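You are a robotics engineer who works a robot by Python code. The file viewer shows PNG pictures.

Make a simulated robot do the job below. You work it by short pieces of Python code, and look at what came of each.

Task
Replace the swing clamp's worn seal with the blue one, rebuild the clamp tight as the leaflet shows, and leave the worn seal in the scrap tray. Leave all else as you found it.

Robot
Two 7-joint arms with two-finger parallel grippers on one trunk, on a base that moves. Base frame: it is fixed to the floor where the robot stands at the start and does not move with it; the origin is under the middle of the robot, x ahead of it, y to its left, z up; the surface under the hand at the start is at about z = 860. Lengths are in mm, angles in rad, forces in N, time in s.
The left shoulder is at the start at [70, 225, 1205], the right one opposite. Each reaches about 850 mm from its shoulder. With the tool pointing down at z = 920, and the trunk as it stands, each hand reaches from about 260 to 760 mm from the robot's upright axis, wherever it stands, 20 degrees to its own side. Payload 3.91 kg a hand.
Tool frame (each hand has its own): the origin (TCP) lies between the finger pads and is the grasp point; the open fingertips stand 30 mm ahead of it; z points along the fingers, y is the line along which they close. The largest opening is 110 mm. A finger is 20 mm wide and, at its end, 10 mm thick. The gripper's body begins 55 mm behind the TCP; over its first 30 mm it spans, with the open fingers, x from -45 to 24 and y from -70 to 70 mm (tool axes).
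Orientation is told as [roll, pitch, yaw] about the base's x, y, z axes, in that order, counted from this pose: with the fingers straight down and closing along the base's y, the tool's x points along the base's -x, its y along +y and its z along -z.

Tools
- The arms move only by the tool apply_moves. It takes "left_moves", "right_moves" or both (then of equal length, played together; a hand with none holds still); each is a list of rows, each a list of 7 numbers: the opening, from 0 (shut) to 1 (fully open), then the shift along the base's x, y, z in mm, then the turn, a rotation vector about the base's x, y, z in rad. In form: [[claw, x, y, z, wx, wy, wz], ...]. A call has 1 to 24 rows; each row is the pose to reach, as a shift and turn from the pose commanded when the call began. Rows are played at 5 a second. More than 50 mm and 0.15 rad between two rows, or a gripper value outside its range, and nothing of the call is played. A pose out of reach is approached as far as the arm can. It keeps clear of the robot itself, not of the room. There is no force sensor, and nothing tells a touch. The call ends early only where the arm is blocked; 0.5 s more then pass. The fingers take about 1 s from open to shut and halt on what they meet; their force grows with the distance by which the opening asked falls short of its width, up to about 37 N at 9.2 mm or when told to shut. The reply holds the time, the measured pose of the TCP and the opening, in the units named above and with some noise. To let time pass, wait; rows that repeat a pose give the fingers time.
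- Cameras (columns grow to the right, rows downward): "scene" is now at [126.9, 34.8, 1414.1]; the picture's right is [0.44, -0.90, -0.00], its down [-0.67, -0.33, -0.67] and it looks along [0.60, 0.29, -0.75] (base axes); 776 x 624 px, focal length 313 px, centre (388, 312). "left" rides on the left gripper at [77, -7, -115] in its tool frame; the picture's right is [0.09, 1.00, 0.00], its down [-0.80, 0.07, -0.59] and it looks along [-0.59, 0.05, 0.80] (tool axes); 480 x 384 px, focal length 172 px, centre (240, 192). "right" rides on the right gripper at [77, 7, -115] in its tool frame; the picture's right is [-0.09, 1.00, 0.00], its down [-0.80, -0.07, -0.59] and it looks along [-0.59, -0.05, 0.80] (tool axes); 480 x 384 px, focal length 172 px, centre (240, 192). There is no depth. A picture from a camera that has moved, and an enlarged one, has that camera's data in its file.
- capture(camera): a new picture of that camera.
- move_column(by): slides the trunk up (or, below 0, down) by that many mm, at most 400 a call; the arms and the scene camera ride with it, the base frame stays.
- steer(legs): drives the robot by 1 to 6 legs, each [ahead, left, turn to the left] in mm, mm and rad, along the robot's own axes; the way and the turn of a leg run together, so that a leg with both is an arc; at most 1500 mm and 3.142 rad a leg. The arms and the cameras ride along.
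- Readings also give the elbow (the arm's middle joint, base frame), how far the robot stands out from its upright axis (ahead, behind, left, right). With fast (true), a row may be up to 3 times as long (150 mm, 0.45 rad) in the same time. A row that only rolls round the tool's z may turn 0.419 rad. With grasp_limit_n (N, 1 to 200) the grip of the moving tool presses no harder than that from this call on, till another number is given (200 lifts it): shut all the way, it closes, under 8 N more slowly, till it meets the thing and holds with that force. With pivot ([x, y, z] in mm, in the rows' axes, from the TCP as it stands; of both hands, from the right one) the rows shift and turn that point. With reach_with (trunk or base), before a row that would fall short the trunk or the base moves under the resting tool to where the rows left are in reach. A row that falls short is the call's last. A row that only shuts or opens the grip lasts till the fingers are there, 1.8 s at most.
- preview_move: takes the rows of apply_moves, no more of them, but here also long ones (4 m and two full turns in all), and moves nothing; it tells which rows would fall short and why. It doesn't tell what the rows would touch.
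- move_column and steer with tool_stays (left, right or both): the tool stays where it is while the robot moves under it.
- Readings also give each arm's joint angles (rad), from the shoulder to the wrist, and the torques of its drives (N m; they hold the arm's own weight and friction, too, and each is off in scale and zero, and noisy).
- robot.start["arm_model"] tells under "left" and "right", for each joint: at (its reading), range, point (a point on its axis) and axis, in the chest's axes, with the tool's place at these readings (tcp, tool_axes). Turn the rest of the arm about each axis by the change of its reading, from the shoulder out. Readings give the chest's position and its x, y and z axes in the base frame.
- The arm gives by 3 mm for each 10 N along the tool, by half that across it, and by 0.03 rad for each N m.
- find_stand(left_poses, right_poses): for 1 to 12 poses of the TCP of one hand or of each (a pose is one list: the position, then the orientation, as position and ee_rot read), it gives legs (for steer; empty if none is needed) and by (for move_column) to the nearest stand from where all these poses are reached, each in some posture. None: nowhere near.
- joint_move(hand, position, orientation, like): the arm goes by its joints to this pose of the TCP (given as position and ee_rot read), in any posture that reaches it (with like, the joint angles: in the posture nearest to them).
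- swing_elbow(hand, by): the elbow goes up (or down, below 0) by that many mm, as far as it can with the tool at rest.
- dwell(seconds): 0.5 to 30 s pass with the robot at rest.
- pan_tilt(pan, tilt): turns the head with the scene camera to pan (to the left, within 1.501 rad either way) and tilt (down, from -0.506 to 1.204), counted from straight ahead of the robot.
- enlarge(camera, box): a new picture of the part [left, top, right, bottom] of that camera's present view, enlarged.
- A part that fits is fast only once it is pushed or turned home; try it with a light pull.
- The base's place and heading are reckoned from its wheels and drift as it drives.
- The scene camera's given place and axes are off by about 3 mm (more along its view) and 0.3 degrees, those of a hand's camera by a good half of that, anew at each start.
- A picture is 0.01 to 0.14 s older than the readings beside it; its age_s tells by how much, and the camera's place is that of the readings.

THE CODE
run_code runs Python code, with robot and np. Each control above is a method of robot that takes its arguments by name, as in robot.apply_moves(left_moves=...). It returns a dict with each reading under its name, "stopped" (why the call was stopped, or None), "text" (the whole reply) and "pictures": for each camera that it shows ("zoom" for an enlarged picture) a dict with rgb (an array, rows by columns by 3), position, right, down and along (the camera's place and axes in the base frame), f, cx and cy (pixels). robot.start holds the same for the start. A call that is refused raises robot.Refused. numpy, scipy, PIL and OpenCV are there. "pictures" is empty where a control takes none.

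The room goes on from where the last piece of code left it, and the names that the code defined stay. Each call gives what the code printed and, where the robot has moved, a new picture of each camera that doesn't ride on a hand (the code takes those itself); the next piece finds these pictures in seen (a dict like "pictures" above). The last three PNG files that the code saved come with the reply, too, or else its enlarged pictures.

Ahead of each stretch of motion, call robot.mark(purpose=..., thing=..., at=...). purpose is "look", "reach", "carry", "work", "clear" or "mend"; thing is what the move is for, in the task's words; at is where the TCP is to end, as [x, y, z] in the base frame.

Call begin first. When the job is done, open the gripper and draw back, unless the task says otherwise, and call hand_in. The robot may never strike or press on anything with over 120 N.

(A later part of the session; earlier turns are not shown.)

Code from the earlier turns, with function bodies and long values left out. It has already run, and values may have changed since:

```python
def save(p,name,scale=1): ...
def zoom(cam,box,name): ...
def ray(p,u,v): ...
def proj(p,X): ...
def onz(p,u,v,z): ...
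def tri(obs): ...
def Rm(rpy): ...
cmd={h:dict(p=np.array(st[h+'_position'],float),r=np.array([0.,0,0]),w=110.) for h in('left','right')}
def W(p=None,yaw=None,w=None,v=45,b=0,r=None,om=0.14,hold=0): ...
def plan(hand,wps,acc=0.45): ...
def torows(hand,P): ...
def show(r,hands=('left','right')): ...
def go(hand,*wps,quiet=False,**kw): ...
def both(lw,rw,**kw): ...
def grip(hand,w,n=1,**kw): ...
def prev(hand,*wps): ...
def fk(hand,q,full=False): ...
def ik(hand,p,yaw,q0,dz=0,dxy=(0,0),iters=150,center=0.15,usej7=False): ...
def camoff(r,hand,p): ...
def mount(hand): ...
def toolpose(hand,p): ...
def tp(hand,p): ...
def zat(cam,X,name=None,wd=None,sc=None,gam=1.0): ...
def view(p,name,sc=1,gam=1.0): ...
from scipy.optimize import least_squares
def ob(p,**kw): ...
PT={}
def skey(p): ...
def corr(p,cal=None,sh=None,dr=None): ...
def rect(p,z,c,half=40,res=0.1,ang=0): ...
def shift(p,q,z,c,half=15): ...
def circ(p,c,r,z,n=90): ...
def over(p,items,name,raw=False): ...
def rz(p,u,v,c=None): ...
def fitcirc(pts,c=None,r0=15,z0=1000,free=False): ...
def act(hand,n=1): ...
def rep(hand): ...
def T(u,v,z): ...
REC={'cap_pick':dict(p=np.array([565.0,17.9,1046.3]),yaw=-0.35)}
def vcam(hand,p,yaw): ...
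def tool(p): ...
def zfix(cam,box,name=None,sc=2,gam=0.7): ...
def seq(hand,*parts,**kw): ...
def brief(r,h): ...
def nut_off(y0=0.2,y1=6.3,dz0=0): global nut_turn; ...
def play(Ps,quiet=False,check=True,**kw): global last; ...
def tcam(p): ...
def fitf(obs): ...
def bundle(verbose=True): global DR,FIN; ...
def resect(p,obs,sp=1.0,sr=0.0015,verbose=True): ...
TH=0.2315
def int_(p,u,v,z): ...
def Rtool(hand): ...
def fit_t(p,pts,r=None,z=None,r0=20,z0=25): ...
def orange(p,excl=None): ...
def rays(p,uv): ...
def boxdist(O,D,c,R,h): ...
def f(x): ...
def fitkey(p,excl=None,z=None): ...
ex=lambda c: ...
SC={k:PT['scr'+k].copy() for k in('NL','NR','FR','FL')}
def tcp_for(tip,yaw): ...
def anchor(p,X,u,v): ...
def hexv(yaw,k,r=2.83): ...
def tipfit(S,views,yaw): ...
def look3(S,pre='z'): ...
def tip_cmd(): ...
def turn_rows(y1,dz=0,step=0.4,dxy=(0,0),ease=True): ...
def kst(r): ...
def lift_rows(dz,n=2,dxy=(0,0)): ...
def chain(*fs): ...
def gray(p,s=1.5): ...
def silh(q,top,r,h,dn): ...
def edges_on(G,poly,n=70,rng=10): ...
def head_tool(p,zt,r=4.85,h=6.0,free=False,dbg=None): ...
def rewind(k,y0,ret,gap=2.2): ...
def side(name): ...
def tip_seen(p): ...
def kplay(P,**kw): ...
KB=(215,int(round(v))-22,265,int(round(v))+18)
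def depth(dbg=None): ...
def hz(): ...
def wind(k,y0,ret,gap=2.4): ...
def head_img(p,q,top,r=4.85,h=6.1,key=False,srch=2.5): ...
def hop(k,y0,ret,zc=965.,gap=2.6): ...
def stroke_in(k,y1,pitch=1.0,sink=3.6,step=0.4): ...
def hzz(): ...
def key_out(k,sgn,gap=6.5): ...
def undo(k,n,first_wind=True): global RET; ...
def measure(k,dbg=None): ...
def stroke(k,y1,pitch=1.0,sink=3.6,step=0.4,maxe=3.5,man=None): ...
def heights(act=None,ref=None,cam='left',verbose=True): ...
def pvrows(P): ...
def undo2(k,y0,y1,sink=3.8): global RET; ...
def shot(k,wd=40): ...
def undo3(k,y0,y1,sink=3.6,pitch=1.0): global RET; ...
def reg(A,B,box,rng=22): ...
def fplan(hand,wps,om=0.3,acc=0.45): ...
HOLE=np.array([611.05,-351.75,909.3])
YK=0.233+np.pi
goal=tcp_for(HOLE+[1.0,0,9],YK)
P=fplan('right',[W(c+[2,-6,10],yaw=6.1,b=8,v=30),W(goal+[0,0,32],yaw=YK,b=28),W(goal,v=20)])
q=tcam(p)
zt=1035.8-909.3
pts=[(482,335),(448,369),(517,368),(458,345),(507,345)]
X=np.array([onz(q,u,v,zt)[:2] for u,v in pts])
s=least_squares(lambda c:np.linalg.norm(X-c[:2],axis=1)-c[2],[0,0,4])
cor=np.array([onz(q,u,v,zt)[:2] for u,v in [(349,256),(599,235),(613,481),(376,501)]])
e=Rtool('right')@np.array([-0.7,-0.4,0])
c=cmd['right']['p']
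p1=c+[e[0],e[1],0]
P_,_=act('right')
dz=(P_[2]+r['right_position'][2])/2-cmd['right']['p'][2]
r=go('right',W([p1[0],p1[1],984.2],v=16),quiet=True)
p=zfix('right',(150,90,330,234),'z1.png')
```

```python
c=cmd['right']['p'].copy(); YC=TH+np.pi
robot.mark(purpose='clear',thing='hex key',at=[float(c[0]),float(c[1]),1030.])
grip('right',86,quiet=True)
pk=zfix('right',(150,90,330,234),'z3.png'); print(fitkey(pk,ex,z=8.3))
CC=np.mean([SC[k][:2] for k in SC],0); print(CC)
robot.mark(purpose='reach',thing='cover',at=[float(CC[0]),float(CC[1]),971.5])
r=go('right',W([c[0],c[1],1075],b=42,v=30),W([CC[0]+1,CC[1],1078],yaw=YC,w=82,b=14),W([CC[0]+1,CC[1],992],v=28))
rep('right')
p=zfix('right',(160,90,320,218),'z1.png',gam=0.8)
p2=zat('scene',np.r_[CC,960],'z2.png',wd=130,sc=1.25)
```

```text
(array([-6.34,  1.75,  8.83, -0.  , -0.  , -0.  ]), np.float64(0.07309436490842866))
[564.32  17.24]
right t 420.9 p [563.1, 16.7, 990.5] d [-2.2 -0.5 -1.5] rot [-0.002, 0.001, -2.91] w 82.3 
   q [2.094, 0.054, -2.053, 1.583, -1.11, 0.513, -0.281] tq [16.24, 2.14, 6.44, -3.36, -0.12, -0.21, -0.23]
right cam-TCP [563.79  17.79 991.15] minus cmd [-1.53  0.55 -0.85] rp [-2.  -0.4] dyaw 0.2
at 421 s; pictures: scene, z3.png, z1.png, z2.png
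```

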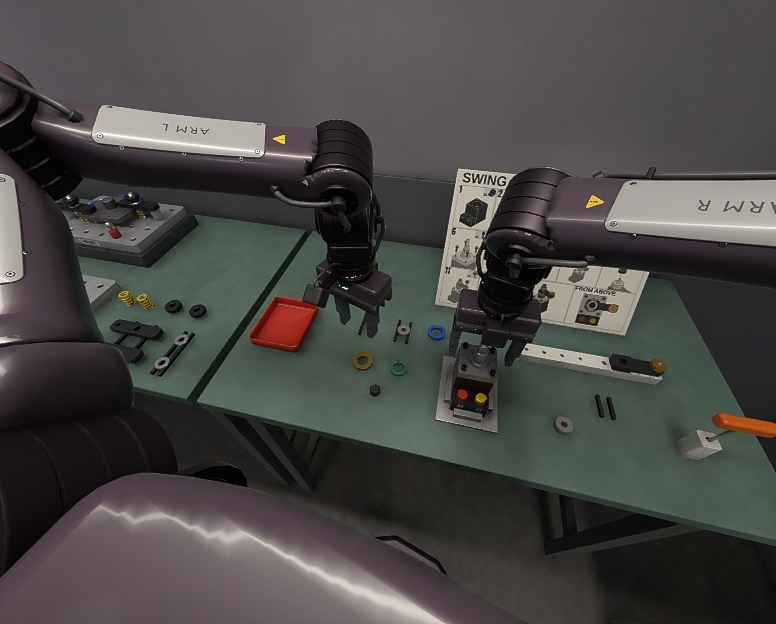

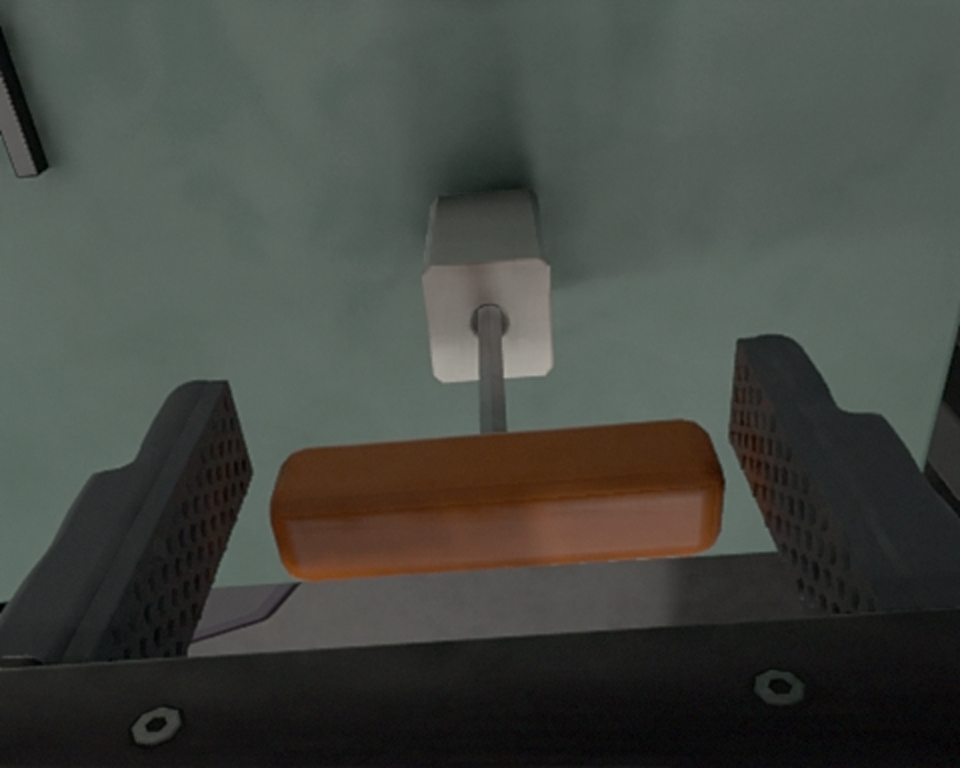

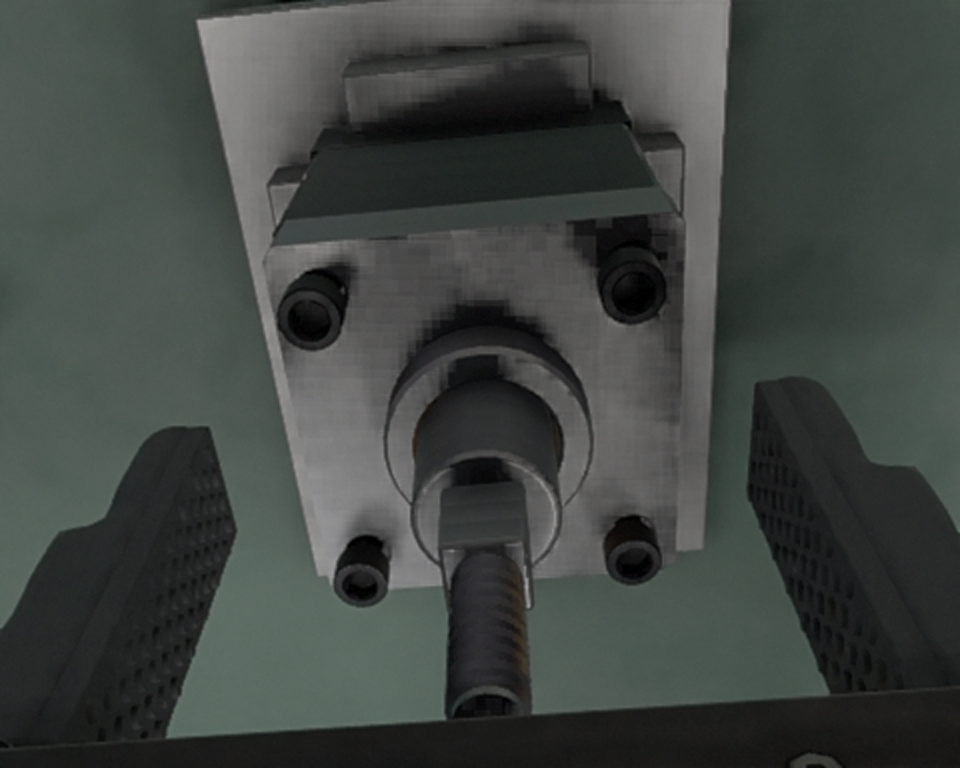

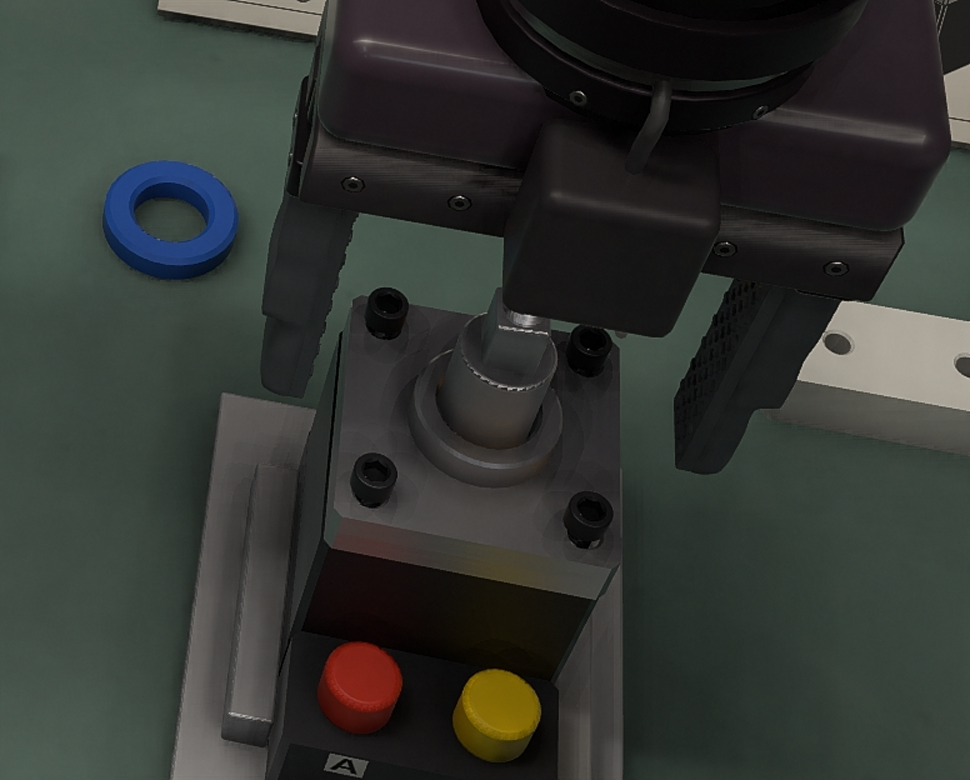

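```python
q=tcam(p); za=991.0
zt=za-959.4
X=np.array([onz(q,u,v,zt)[:2] for u,v in [(385,440),(594,436),(488,343),(410,378),(566,372),(403,497),(577,490)]]); s=least_squares(lambda c:np.linalg.norm(X-c[:2],axis=1)-c[2],[0,0,17]); print('boss',s.x,s.fun)
zt=za-949.5
E=np.array([onz(q,u,v,zt)[:2] for u,v in [(272,246),(676,211),(263,262),(686,222),(677,549),(330,583)]]); print(E, np.arctan2(E[1,0]-E[0,0],E[1,1]-E[0,1]))
S_=np.array([onz(q,u,v,za-959.1)[:2] for u,v in [(311,317),(633,291),(361,581),(632,559)]]); print(S_,S_.mean(0))
print('body edge',[onz(q,u,v,za-937.5)[:2] for u,v in [(283,220),(660,186)]])
pl=zat('left',np.r_[CC,950],'z1.png',wd=160,sc=2,gam=0.7)
```

```text
boss [ 1.23  0.99 16.73] [-0.21 -0.09  0.13 -0.17  0.16  0.3  -0.12]
[[ 32.01 -29.2 ]
 [ 31.93  31.18]
 [ 29.77 -31.05]
 [ 30.22  32.7 ]
 [-27.8   33.  ]
 [-29.84 -31.13]] -0.0013164736235344696
[[ 24.13 -23.45]
 [ 23.96  23.74]
 [-23.34 -23.4 ]
 [-22.78  23.7 ]] [0.49 0.15]
body edge [array([ 32.44, -29.3 ]), array([32.49, 30.51])]
at 421 s; pictures: z1.png
```

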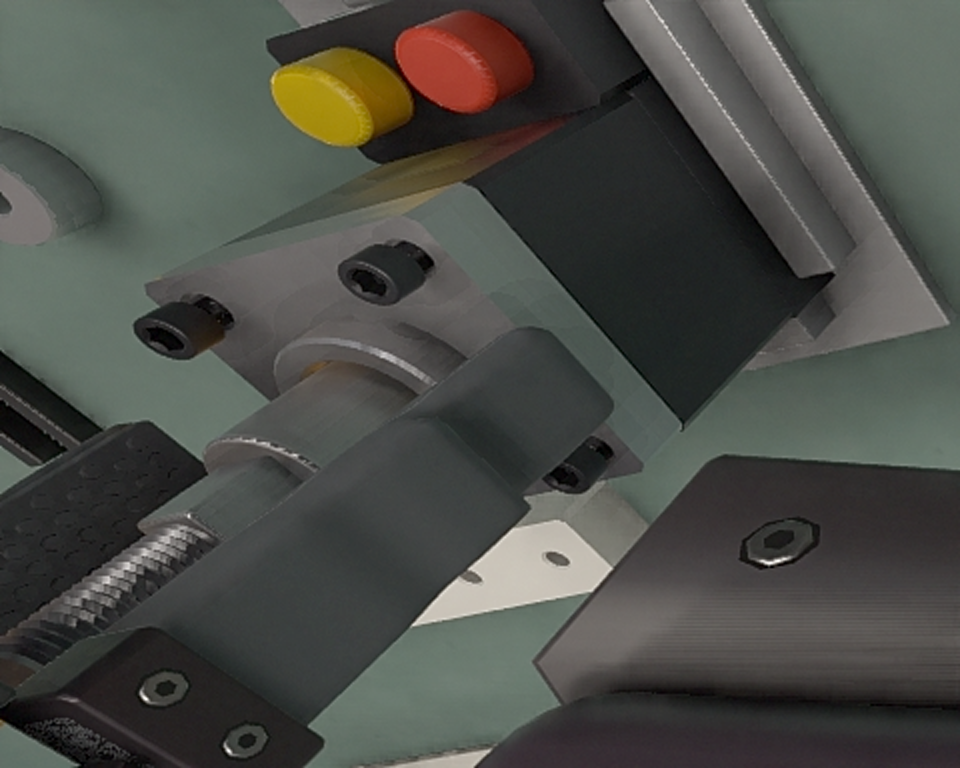

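```python
e=Rtool('right')@np.array([0.7,0.9,0]); c=cmd['right']['p']; p1=np.array([c[0]+e[0],c[1]+e[1],971.8])
r=seq('right',[W(p1,w=74,v=12)],('g',0),('g',0)); rep('right')
REC['cover_pick']=dict(p=p1.copy(),yaw=YC)
pc0=zfix('right',(150,100,330,244),'z1.png',gam=0.8)
pl0=zat('left',np.r_[CC,950],'z2.png',wd=160,sc=2,gam=0.7)
```

```text
right t 422.6 p [565.8, 17.9, 971.3] d [-0.4  1.4 -0.5] rot [0.0, -0.003, -2.91] w 64.1 
   q [2.072, 0.035, -2.089, 1.574, -1.072, 0.497, -0.269] tq [15.32, 0.67, 6.21, -2.25, -0.05, 0.26, -0.29]
right cam-TCP [566.55  16.77 971.38] minus cmd [ 0.34  0.24 -0.42] rp [ 1.8 -2.5] dyaw -0.4
at 423 s; pictures: scene, z1.png, z2.png
```

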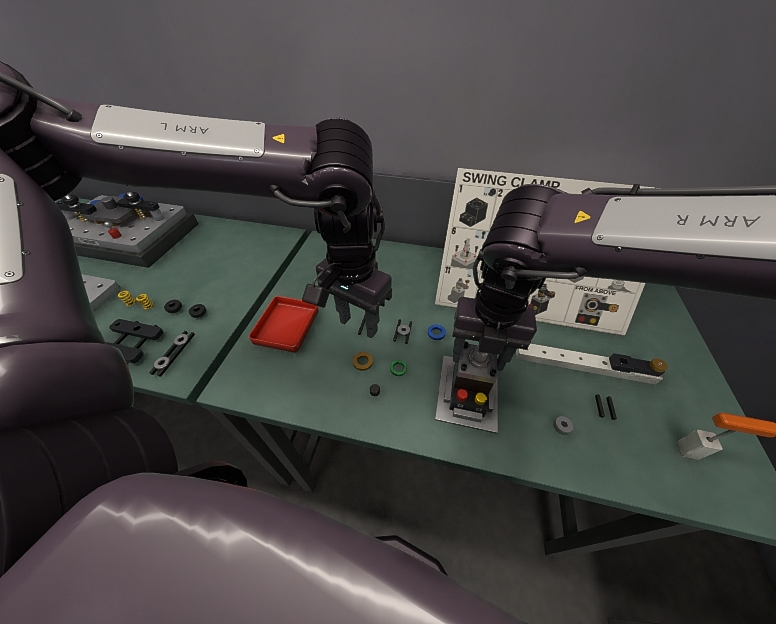

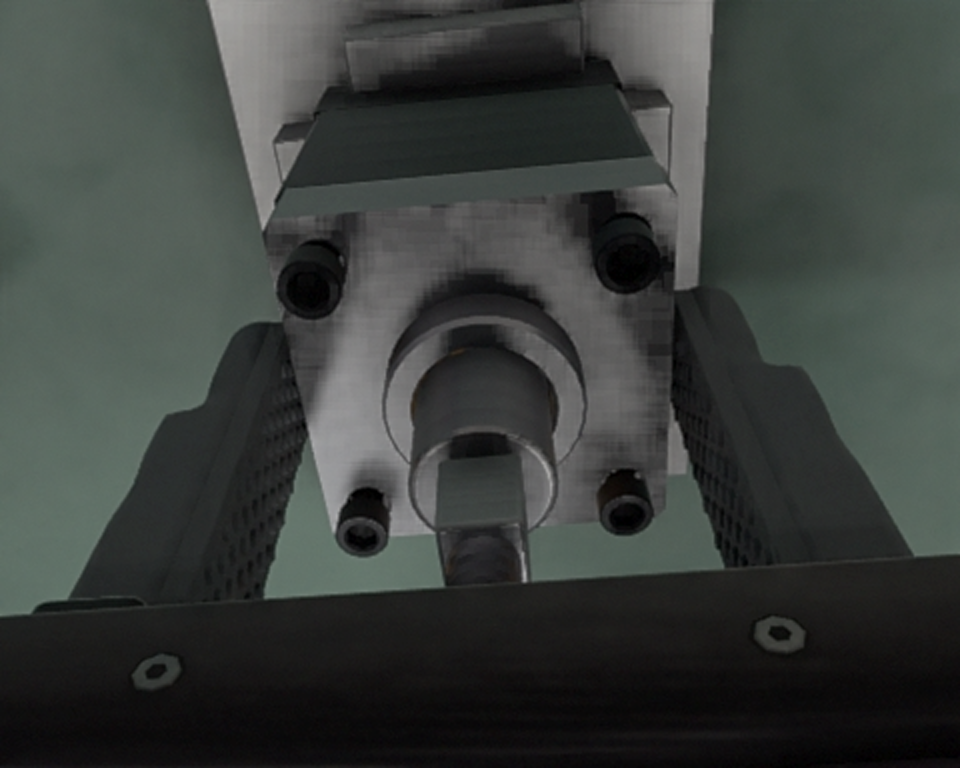

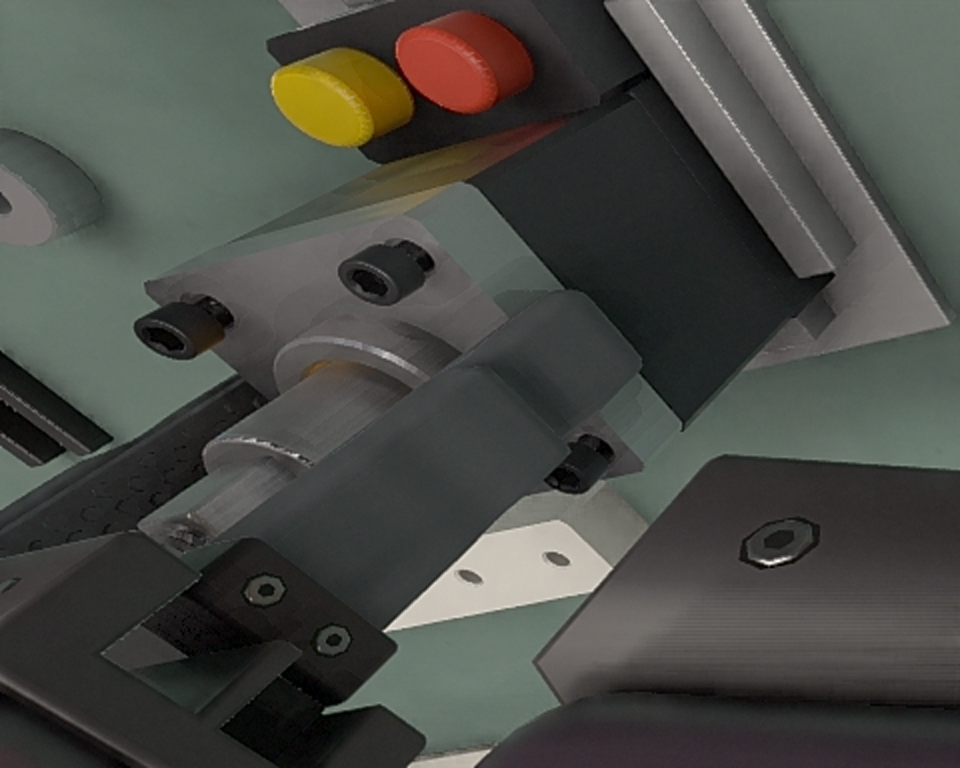

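```python
c=cmd['right']['p'].copy()
robot.mark(purpose='carry',thing='cover',at=[600.,-150.,1075.])
r=go('right',W(c+[0,0,16],v=5)); rep('right')
pc1=zfix('right',(150,100,330,244),'z1.png',gam=0.8)
pl1=zat('left',np.r_[CC,950],'z2.png',wd=160,sc=2,gam=0.7)
p2=zat('scene',np.r_[CC,950],'z3.png',wd=90,sc=1.25,gam=0.7)
```

```text
right t 423.7 p [565.8, 17.3, 987.4] d [-0.4  0.8 -0.4] rot [0.002, -0.003, -2.91] w 64.1 
   q [2.1, 0.042, -2.073, 1.576, -1.093, 0.525, -0.278] tq [17.95, 2.92, 7.46, -4.41, -0.24, -0.19, -0.27]
right cam-TCP [566.76  16.98 987.1 ] minus cmd [ 0.55  0.45 -0.7 ] rp [ 2.7 -2.9] dyaw 1.8
at 424 s; pictures: scene, z1.png, z2.png, z3.png
```

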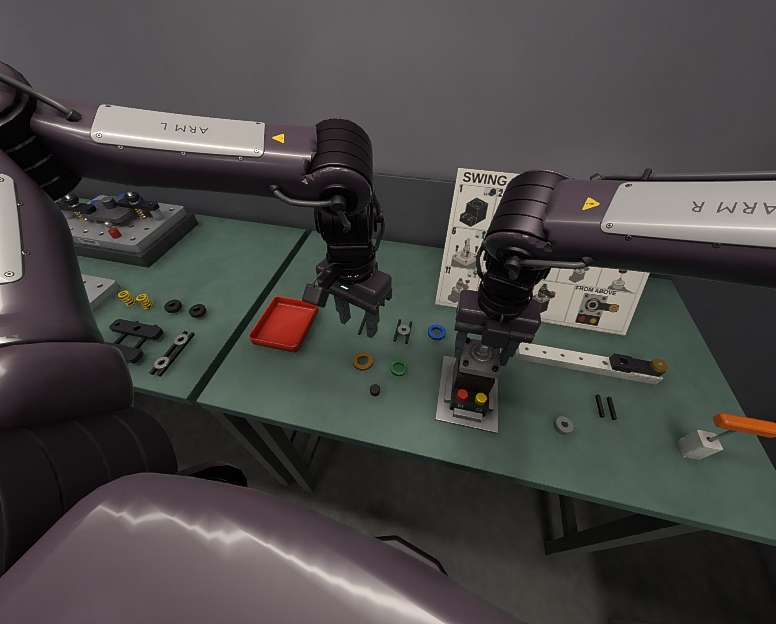

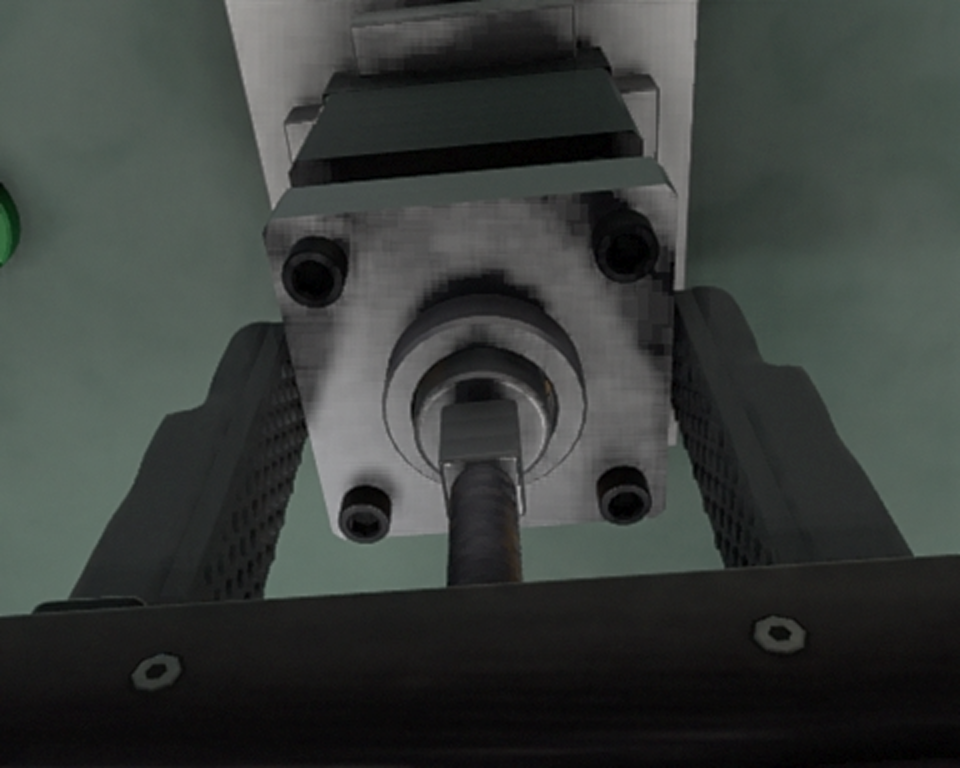

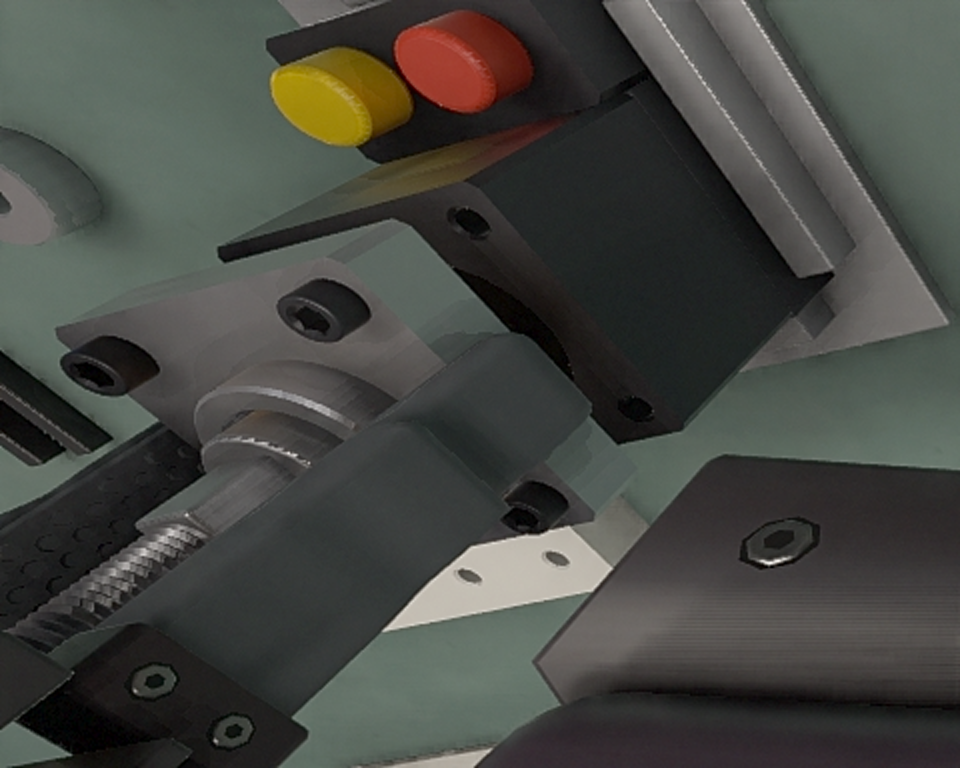

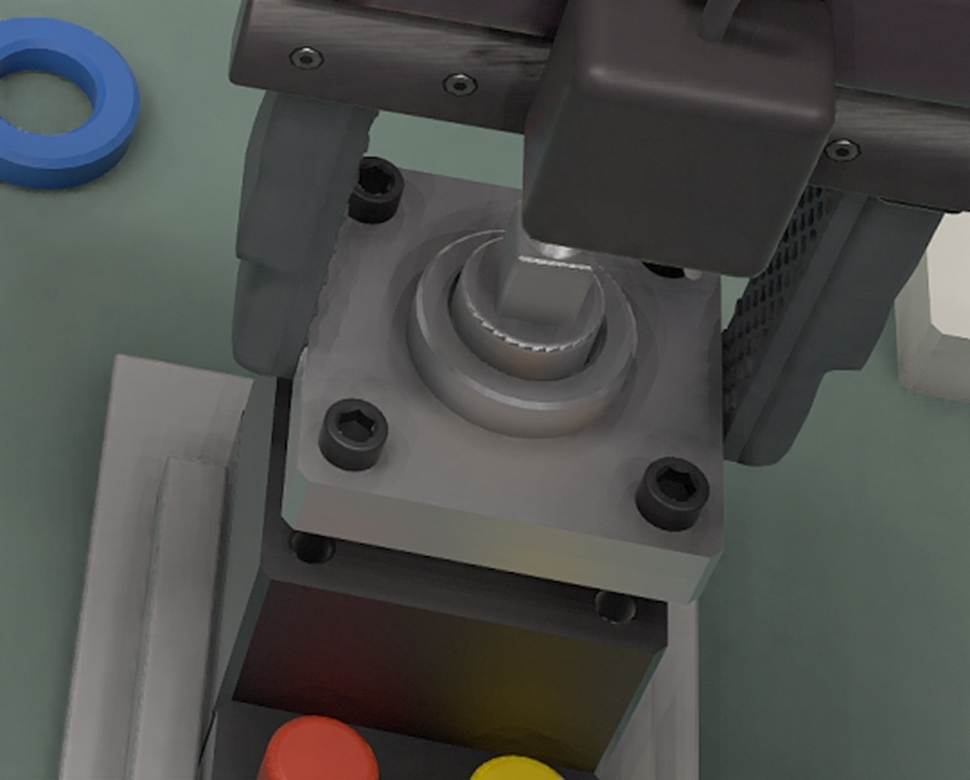

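```python
c=cmd['right']['p'].copy()
ASIDE=np.array([600.,-160.,1082.])
r=go('right',W([c[0],c[1],1020],v=12,b=5),W([c[0],c[1],1082],v=25,b=14),W(ASIDE,v=35)); rep('right')
pr=zat('right',np.r_[CC,945],'z1.png',wd=90,sc=2,gam=0.7)
pl=zat('left',np.r_[CC,945],'z2.png',wd=130,sc=2,gam=0.6)
ps=zat('scene',np.r_[CC,955],'z3.png',wd=75,sc=1.25,gam=0.7)
```

```text
right t 427.0 p [599.0, -160.0, 1081.2] d [-1.   0.  -0.8] rot [0.0, -0.003, -2.91] w 64.1 
   q [2.372, 0.433, -2.239, 1.686, -1.222, 0.674, -0.679] tq [17.27, -1.94, 7.22, -5.24, -0.13, -0.15, -0.24]
right cam-TCP [ 601.73 -158.05 1082.07] minus cmd [1.73 1.95 0.07] rp [ 2.1 -3.7] dyaw 0.2
at 427 s; pictures: scene, z1.png, z2.png, z3.png
```

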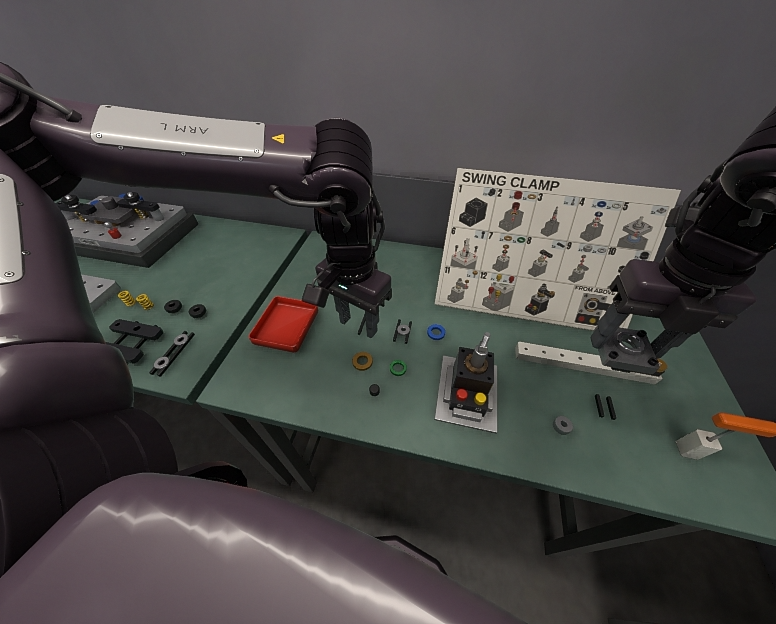

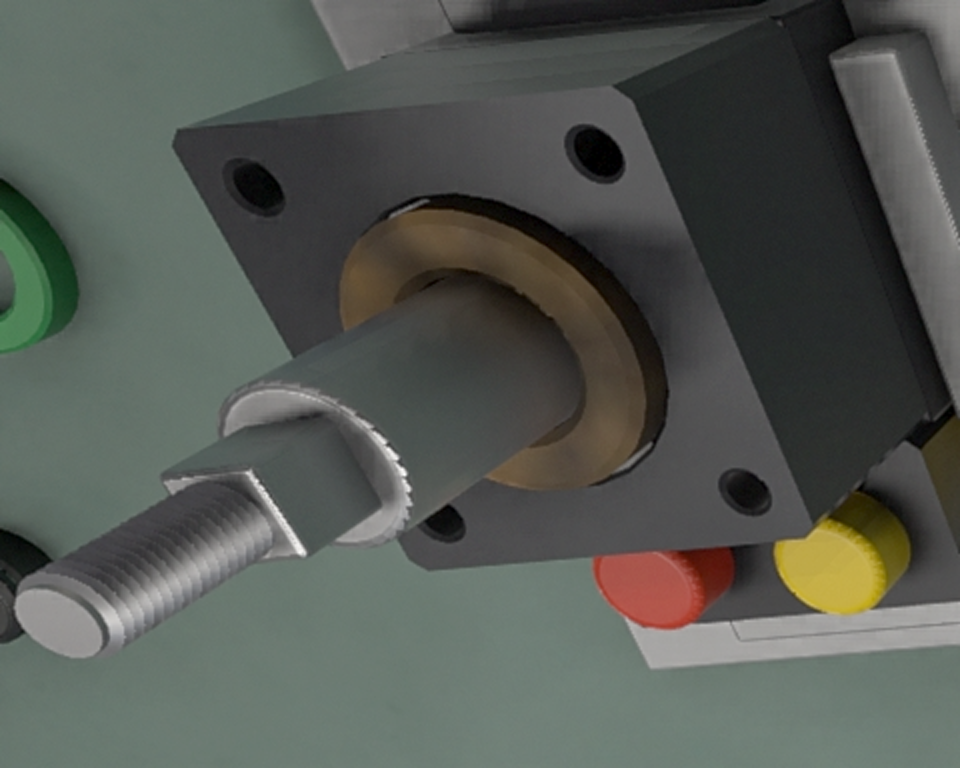

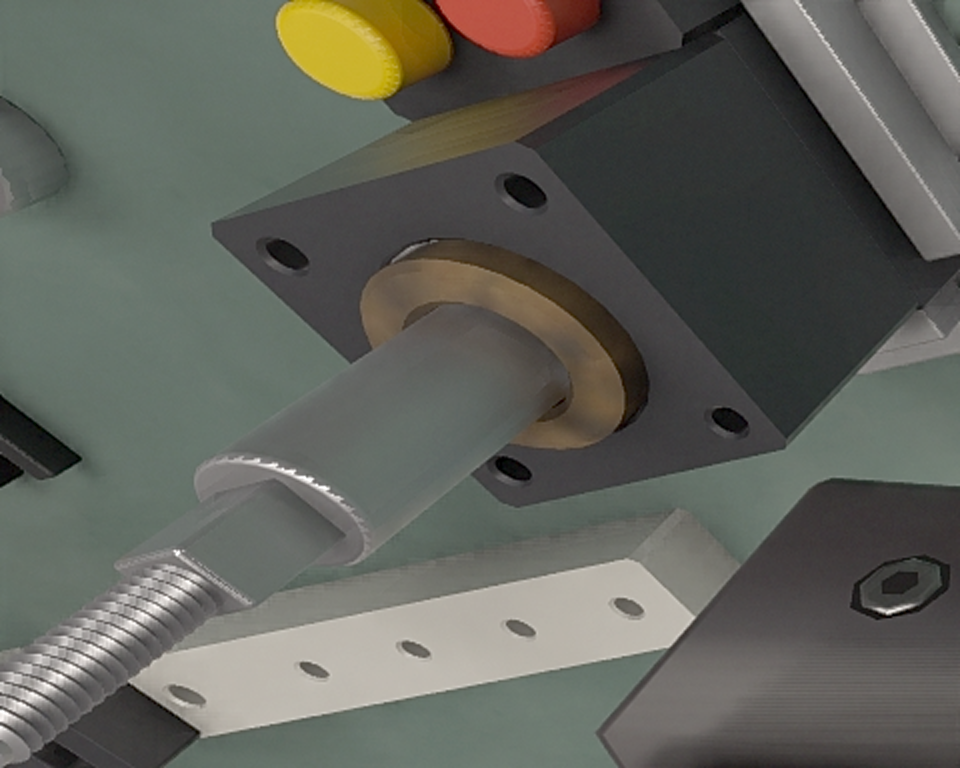

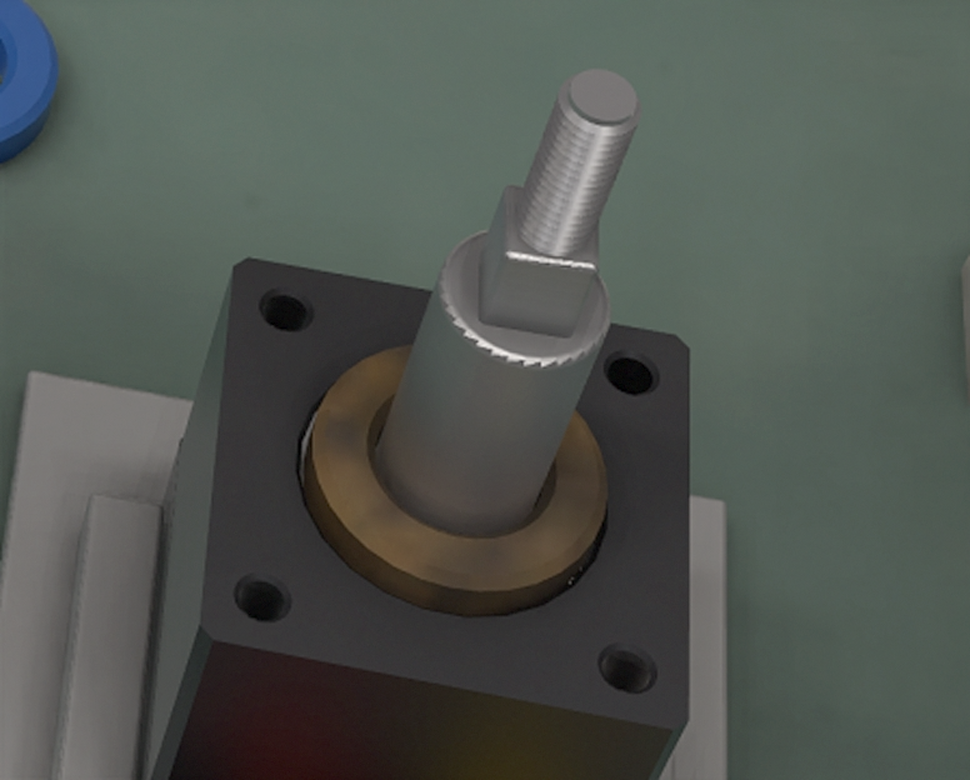

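```python
qr,ql,qs=corr(pr,sh=np.zeros(6)),corr(pl,sh=np.zeros(6)),corr(ps,sh=np.zeros(6))
HOL={'NL':[(ql,522,191),(qs,263,598)],'NR':[(qr,745,492),(ql,283,255),(qs,627,668)],'FR':[(qr,596,153),(ql,511,468),(qs,631,373)],'FL':[(qr,254,187),(ql,727,421),(qs,287,311)]}
def tri3(obs):
    A=np.zeros((3,3));b=np.zeros(3)
    for q,u,v in obs:
        o,d=ray(q,u,v); M=np.eye(3)-np.outer(d,d); A+=M;b+=M@o
    return np.linalg.solve(A,b)
for k,o in HOL.items(): print(k,tri3(o),SC[k])
```

```text
NL [535.69  34.95 934.58] [535.55  34.98 955.18]
NR [546.99 -10.94 935.21] [546.52 -11.54 955.29]
FR [593.85   0.09 934.9 ] [593.16  -0.47 955.16]
FL [582.74  46.71 935.17] [582.06  46.   955.2 ]
at 427 s; pictures: none, as the robot has not moved
```

```python
ZB=935.1
HB_={k:np.r_[SC[k][:2],ZB] for k in SC}
for pp,qq in ((pr,qr),(pl,ql),(ps,qs)):
    resect(pp,[(HB_[k],u,v) for k,o in HOL.items() for q_,u,v in o if q_ is qq])
pts=[(pr,u,v) for u,v in [(340,300),(352,250),(430,208),(520,226),(600,290),(646,390),(630,460),(560,490),(490,479)]]+[(pl,u,v) for u,v in [(361,305),(380,269),(440,258),(530,287),(600,345),(625,410),(575,448),(520,443)]]+[(ps,u,v) for u,v in [(313,440),(340,380),(400,346),(607,490),(590,430),(560,570),(470,590),(370,548)]]
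print(fitcirc(pts,c=CC,r0=19,z0=941,free=True))
pts2=[(pl,u,v) for u,v in [(450,239),(540,266),(620,332),(648,385)]]+[(ps,u,v) for u,v in [(470,615),(380,585),(560,597),(310,500)]]+[(pr,u,v) for u,v in [(450,194),(560,232),(640,315),(668,390)]]
print('bore',fitcirc(pts2,c=CC,r0=20,z0=935,free=True))
pts3=[(pr,u,v) for u,v in [(393,297),(430,271),(460,268),(540,445),(575,425)]]+[(pl,u,v) for u,v in [(404,323),(430,303),(573,400),(545,420)]]+[(ps,u,v) for u,v in [(368,450),(380,410),(556,490),(530,527),(470,538),(400,510)]]
print('ID',fitcirc(pts3,c=CC,r0=12,z0=941,free=True))
print('stud',tri([(corr(pr),62,621),(corr(ps),603,96)]))
pb=zat('scene',np.array(PT['seal']),'z1.png',wd=36,sc=1.25)
pb2=zat('right',np.array(PT['seal']),'z2.png',wd=50,sc=2)
print(PT['seal'])
pt=zat('scene',np.array([530,442,865]),'z3.png',wd=110,sc=1.25)
```

```text
resect right [-1.4  -0.74 -0.89] [-1.05  0.52  0.76] res px 1.0
resect left [ 0.62 -0.92 -0.18] [-0.15 -0.32 -0.07] res px 1.4
resect scene [-0.19  0.08 -0.25] [ 0.29  0.47 -0.41] res px 0.6
(array([ 19.89, 939.58, 564.77,  16.98]), np.float64(0.43))
bore (array([ 21.11, 936.17, 564.33,  17.  ]), np.float64(0.59))
ID (array([ 12.69, 941.06, 564.66,  17.07]), np.float64(0.36))
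stud (array([ 564.6,   17. , 1021.6]), array([0.1, 0.1]))
[658.04 118.11 867.7 ]
at 427 s; pictures: z1.png, z2.png, z3.png
```

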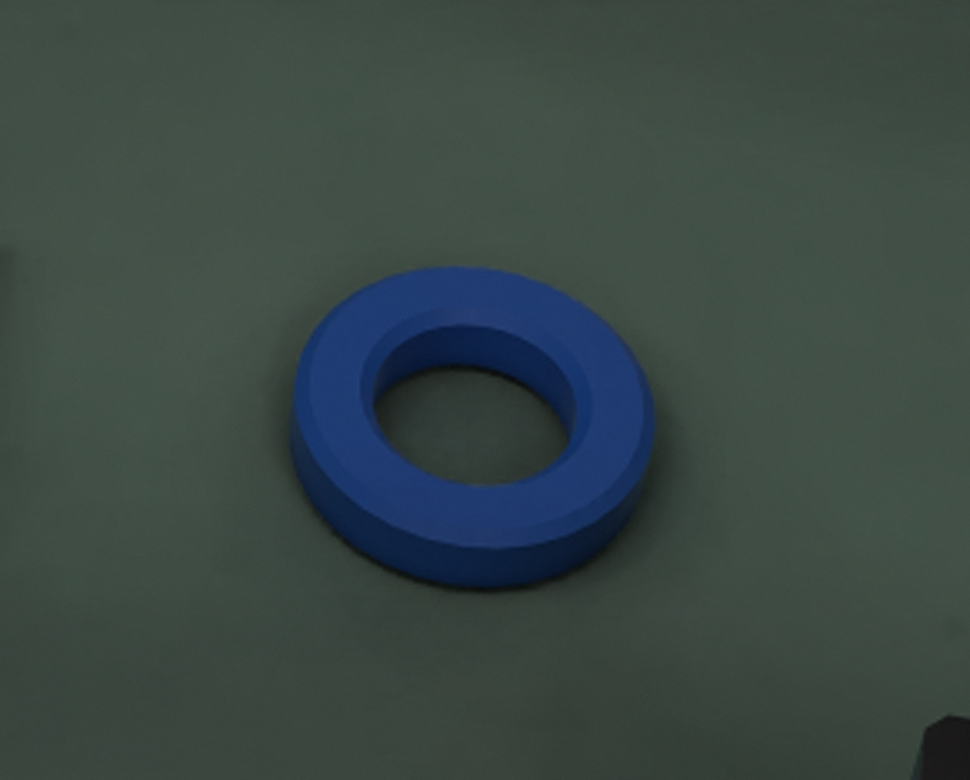

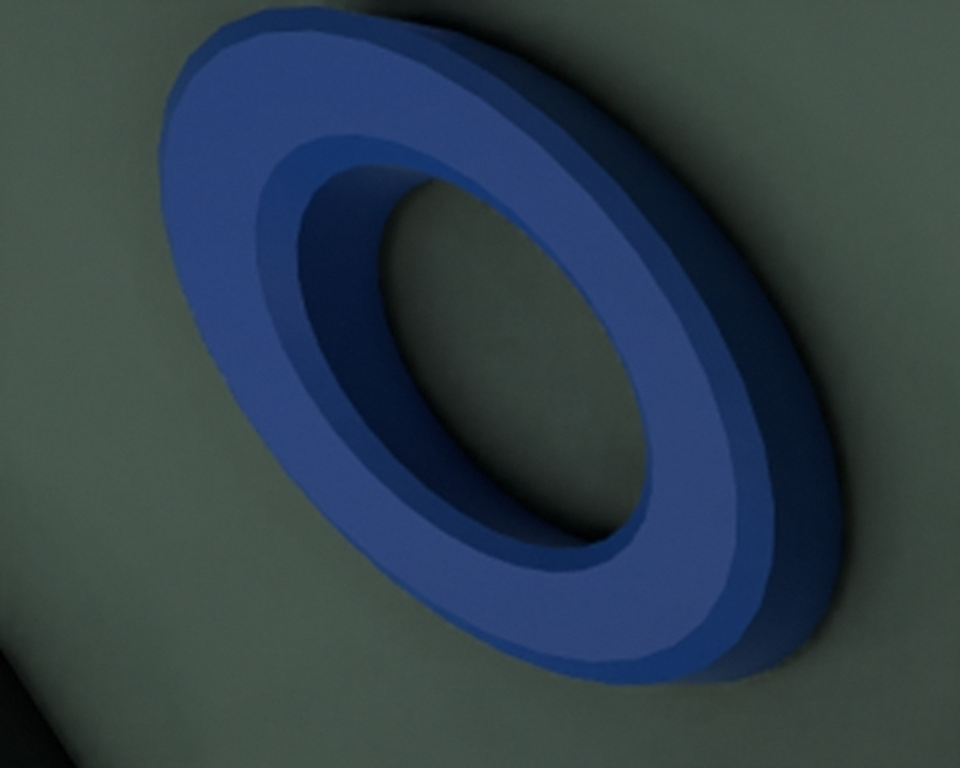

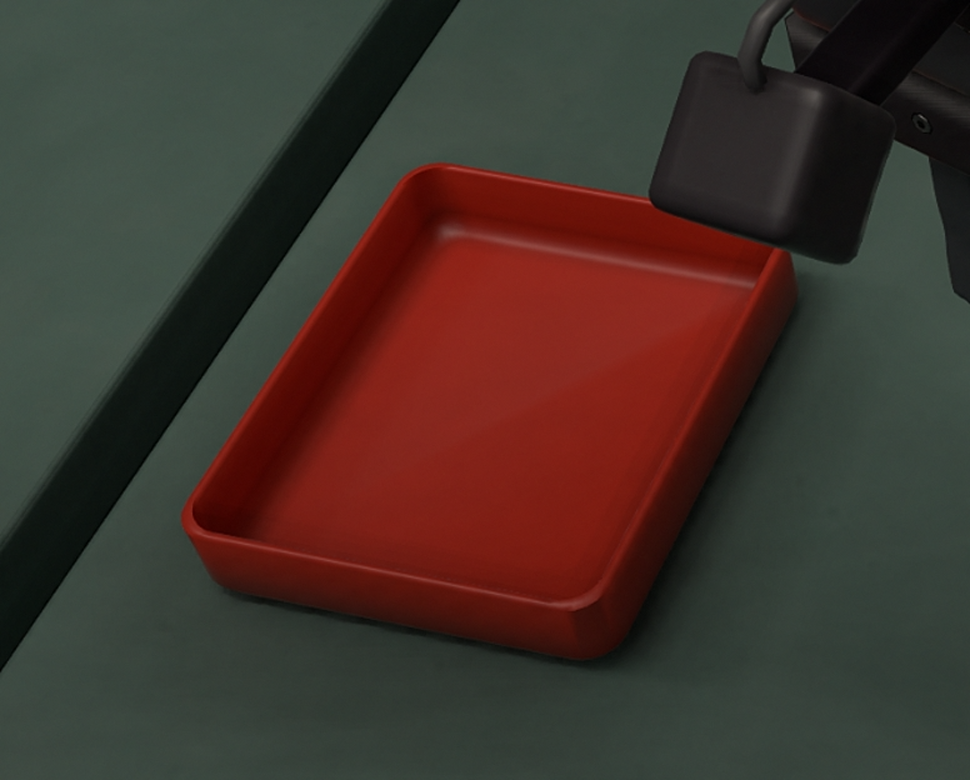

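```python
RODc=np.array([564.65,17.0]); YL=-0.35
robot.mark(purpose='reach',thing='worn seal',at=[564.7,17.0,966.5])
c=cmd['left']['p'].copy(); tgt=np.r_[RODc+[1.5,0.3],976.]
r=go('left',W([c[0]+15,c[1]-70,1070],b=40,w=52,yaw=-0.2),W([tgt[0],tgt[1],1070],yaw=YL,b=13),W(tgt,v=22)); rep('left')
pl=zfix('left',(160,110,320,238),'z1.png',gam=0.7)
pr=zat('right',np.r_[CC,975],'z2.png',wd=150,sc=2,gam=0.7)
ps=zat('scene',np.r_[CC,975],'z3.png',wd=90,sc=1.25,gam=0.7)
```

```text
left t 430.2 p [565.2, 16.6, 976.8] d [-0.9 -0.7  0.8] rot [-0.002, 0.002, -0.349] w 51.8 
   q [2.079, 0.22, -2.079, 1.709, -1.117, 0.435, 2.686] tq [16.22, 2.53, 6.53, -4.08, 0.03, 0.01, -0.01]
left cam-TCP [563.74  17.45 975.89] minus cmd [-2.41  0.15 -0.11] rp [-0.9  1.3] dyaw 1.8
at 430 s; pictures: scene, z1.png, z2.png, z3.png
```

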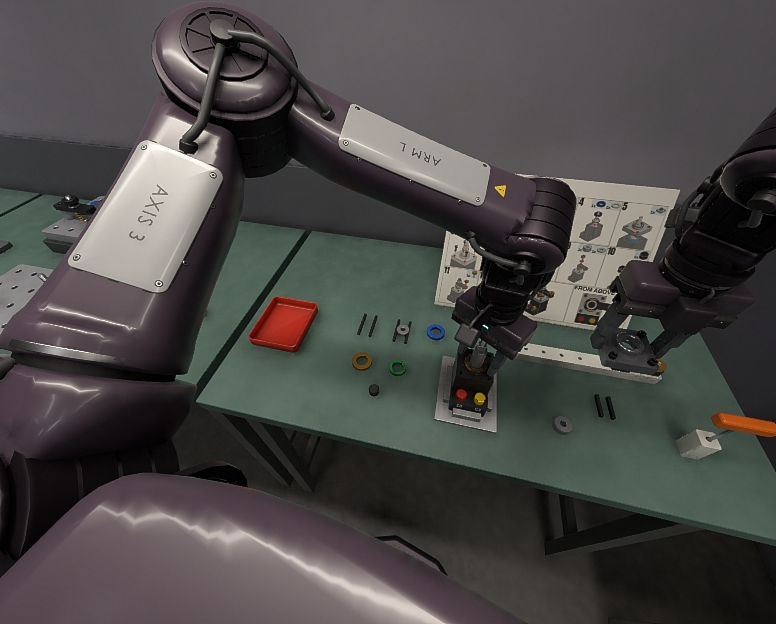

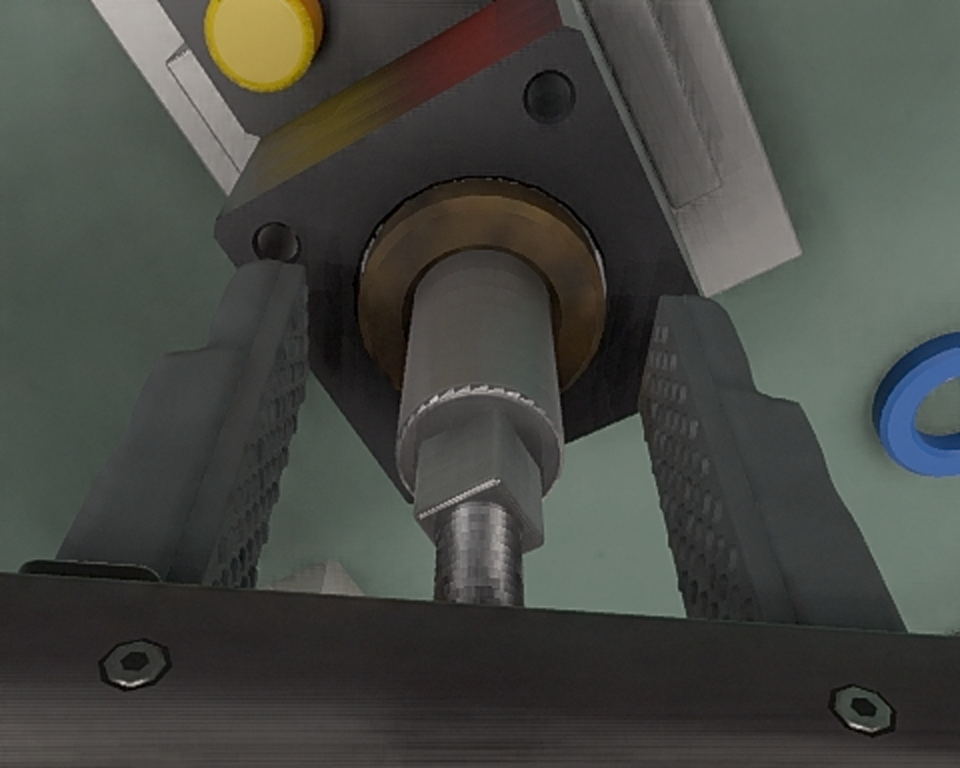

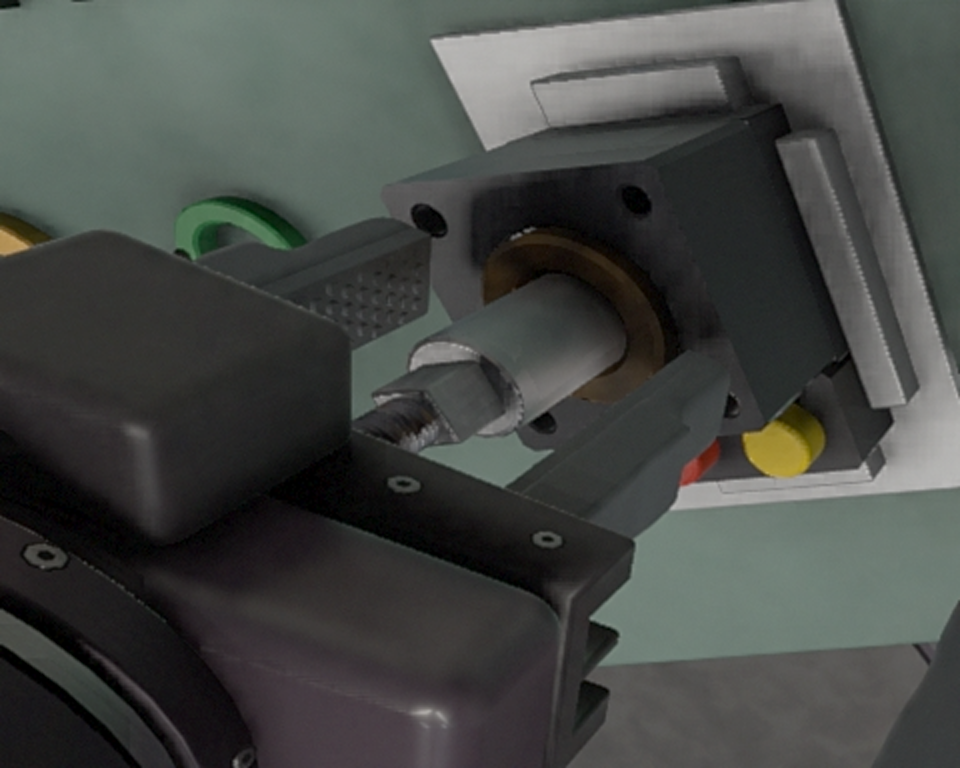

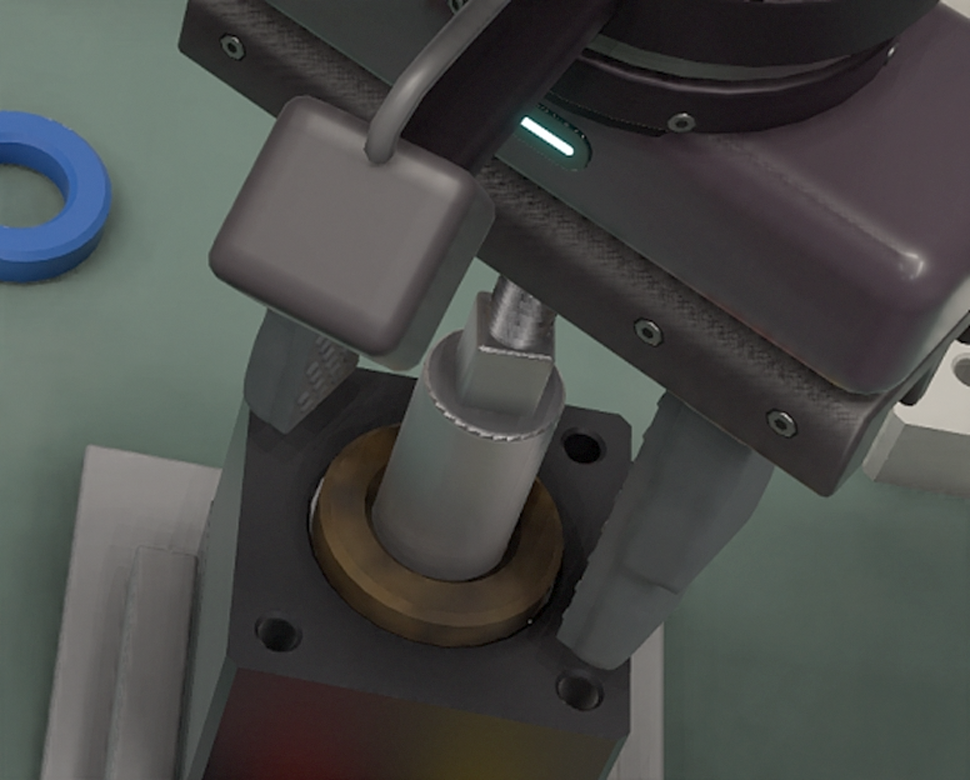

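```python
q=tcam(pl)
for zt in (40.5,41.2,42):
    A,B=onz(q,549,97,zt),onz(q,276,243,zt); print(zt,np.linalg.norm(A-B),A,B)
print(np.linalg.norm(SC['NL']-SC['NR']))
zt=976.3-939.6
X=np.array([onz(q,u,v,zt)[:2] for u,v in [(358,305),(607,305),(482,193),(392,225),(572,225),(385,372),(585,368)]]); s=least_squares(lambda c:np.linalg.norm(X-c[:2],axis=1)-c[2],[0,0,20]); print('seal',s.x,s.fun)
resect(ps,[(HB_['NL'],278,633),(HB_['NR'],580,691),(HB_['FR'],584,446)])
resect(pr,[(HB_['FL'],429,221),(HB_['FR'],636,199),(HB_['NL'],542,423)])
# left finger's inner tip corners
print(tri([(corr(ps),283,432),(corr(pr),429,311)]))
print(tri([(corr(ps),829,497),(corr(pr),634,539)]))
```

```text
40.5 47.91607813530333 [33.6   7.15 40.5 ] [  7.44 -32.99  40.5 ]
41.2 48.13341015027865 [33.41  7.22 41.2 ] [  7.13 -33.11  41.2 ]
42 48.38178959596472 [33.19  7.29 42.  ] [  6.78 -33.25  42.  ]
47.79408460995764
seal [ 0.3   0.53 19.97] [ 0.1   0.03 -0.28  0.23  0.05 -0.18  0.05]
resect scene [ 0.09  0.09 -0.49] [ 0.27  0.53 -0.11] res px 0.9
resect right [-1.37  0.42 -1.36] [-0.67  0.24 -0.24] res px 3.1
(array([565.4,  45.4, 945.9]), array([0.3, 0.3]))
(array([ 548.6,  -28.2, 1004.7]), array([3.31, 3.31]))
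at 430 s; pictures: none, as the robot has not moved
```

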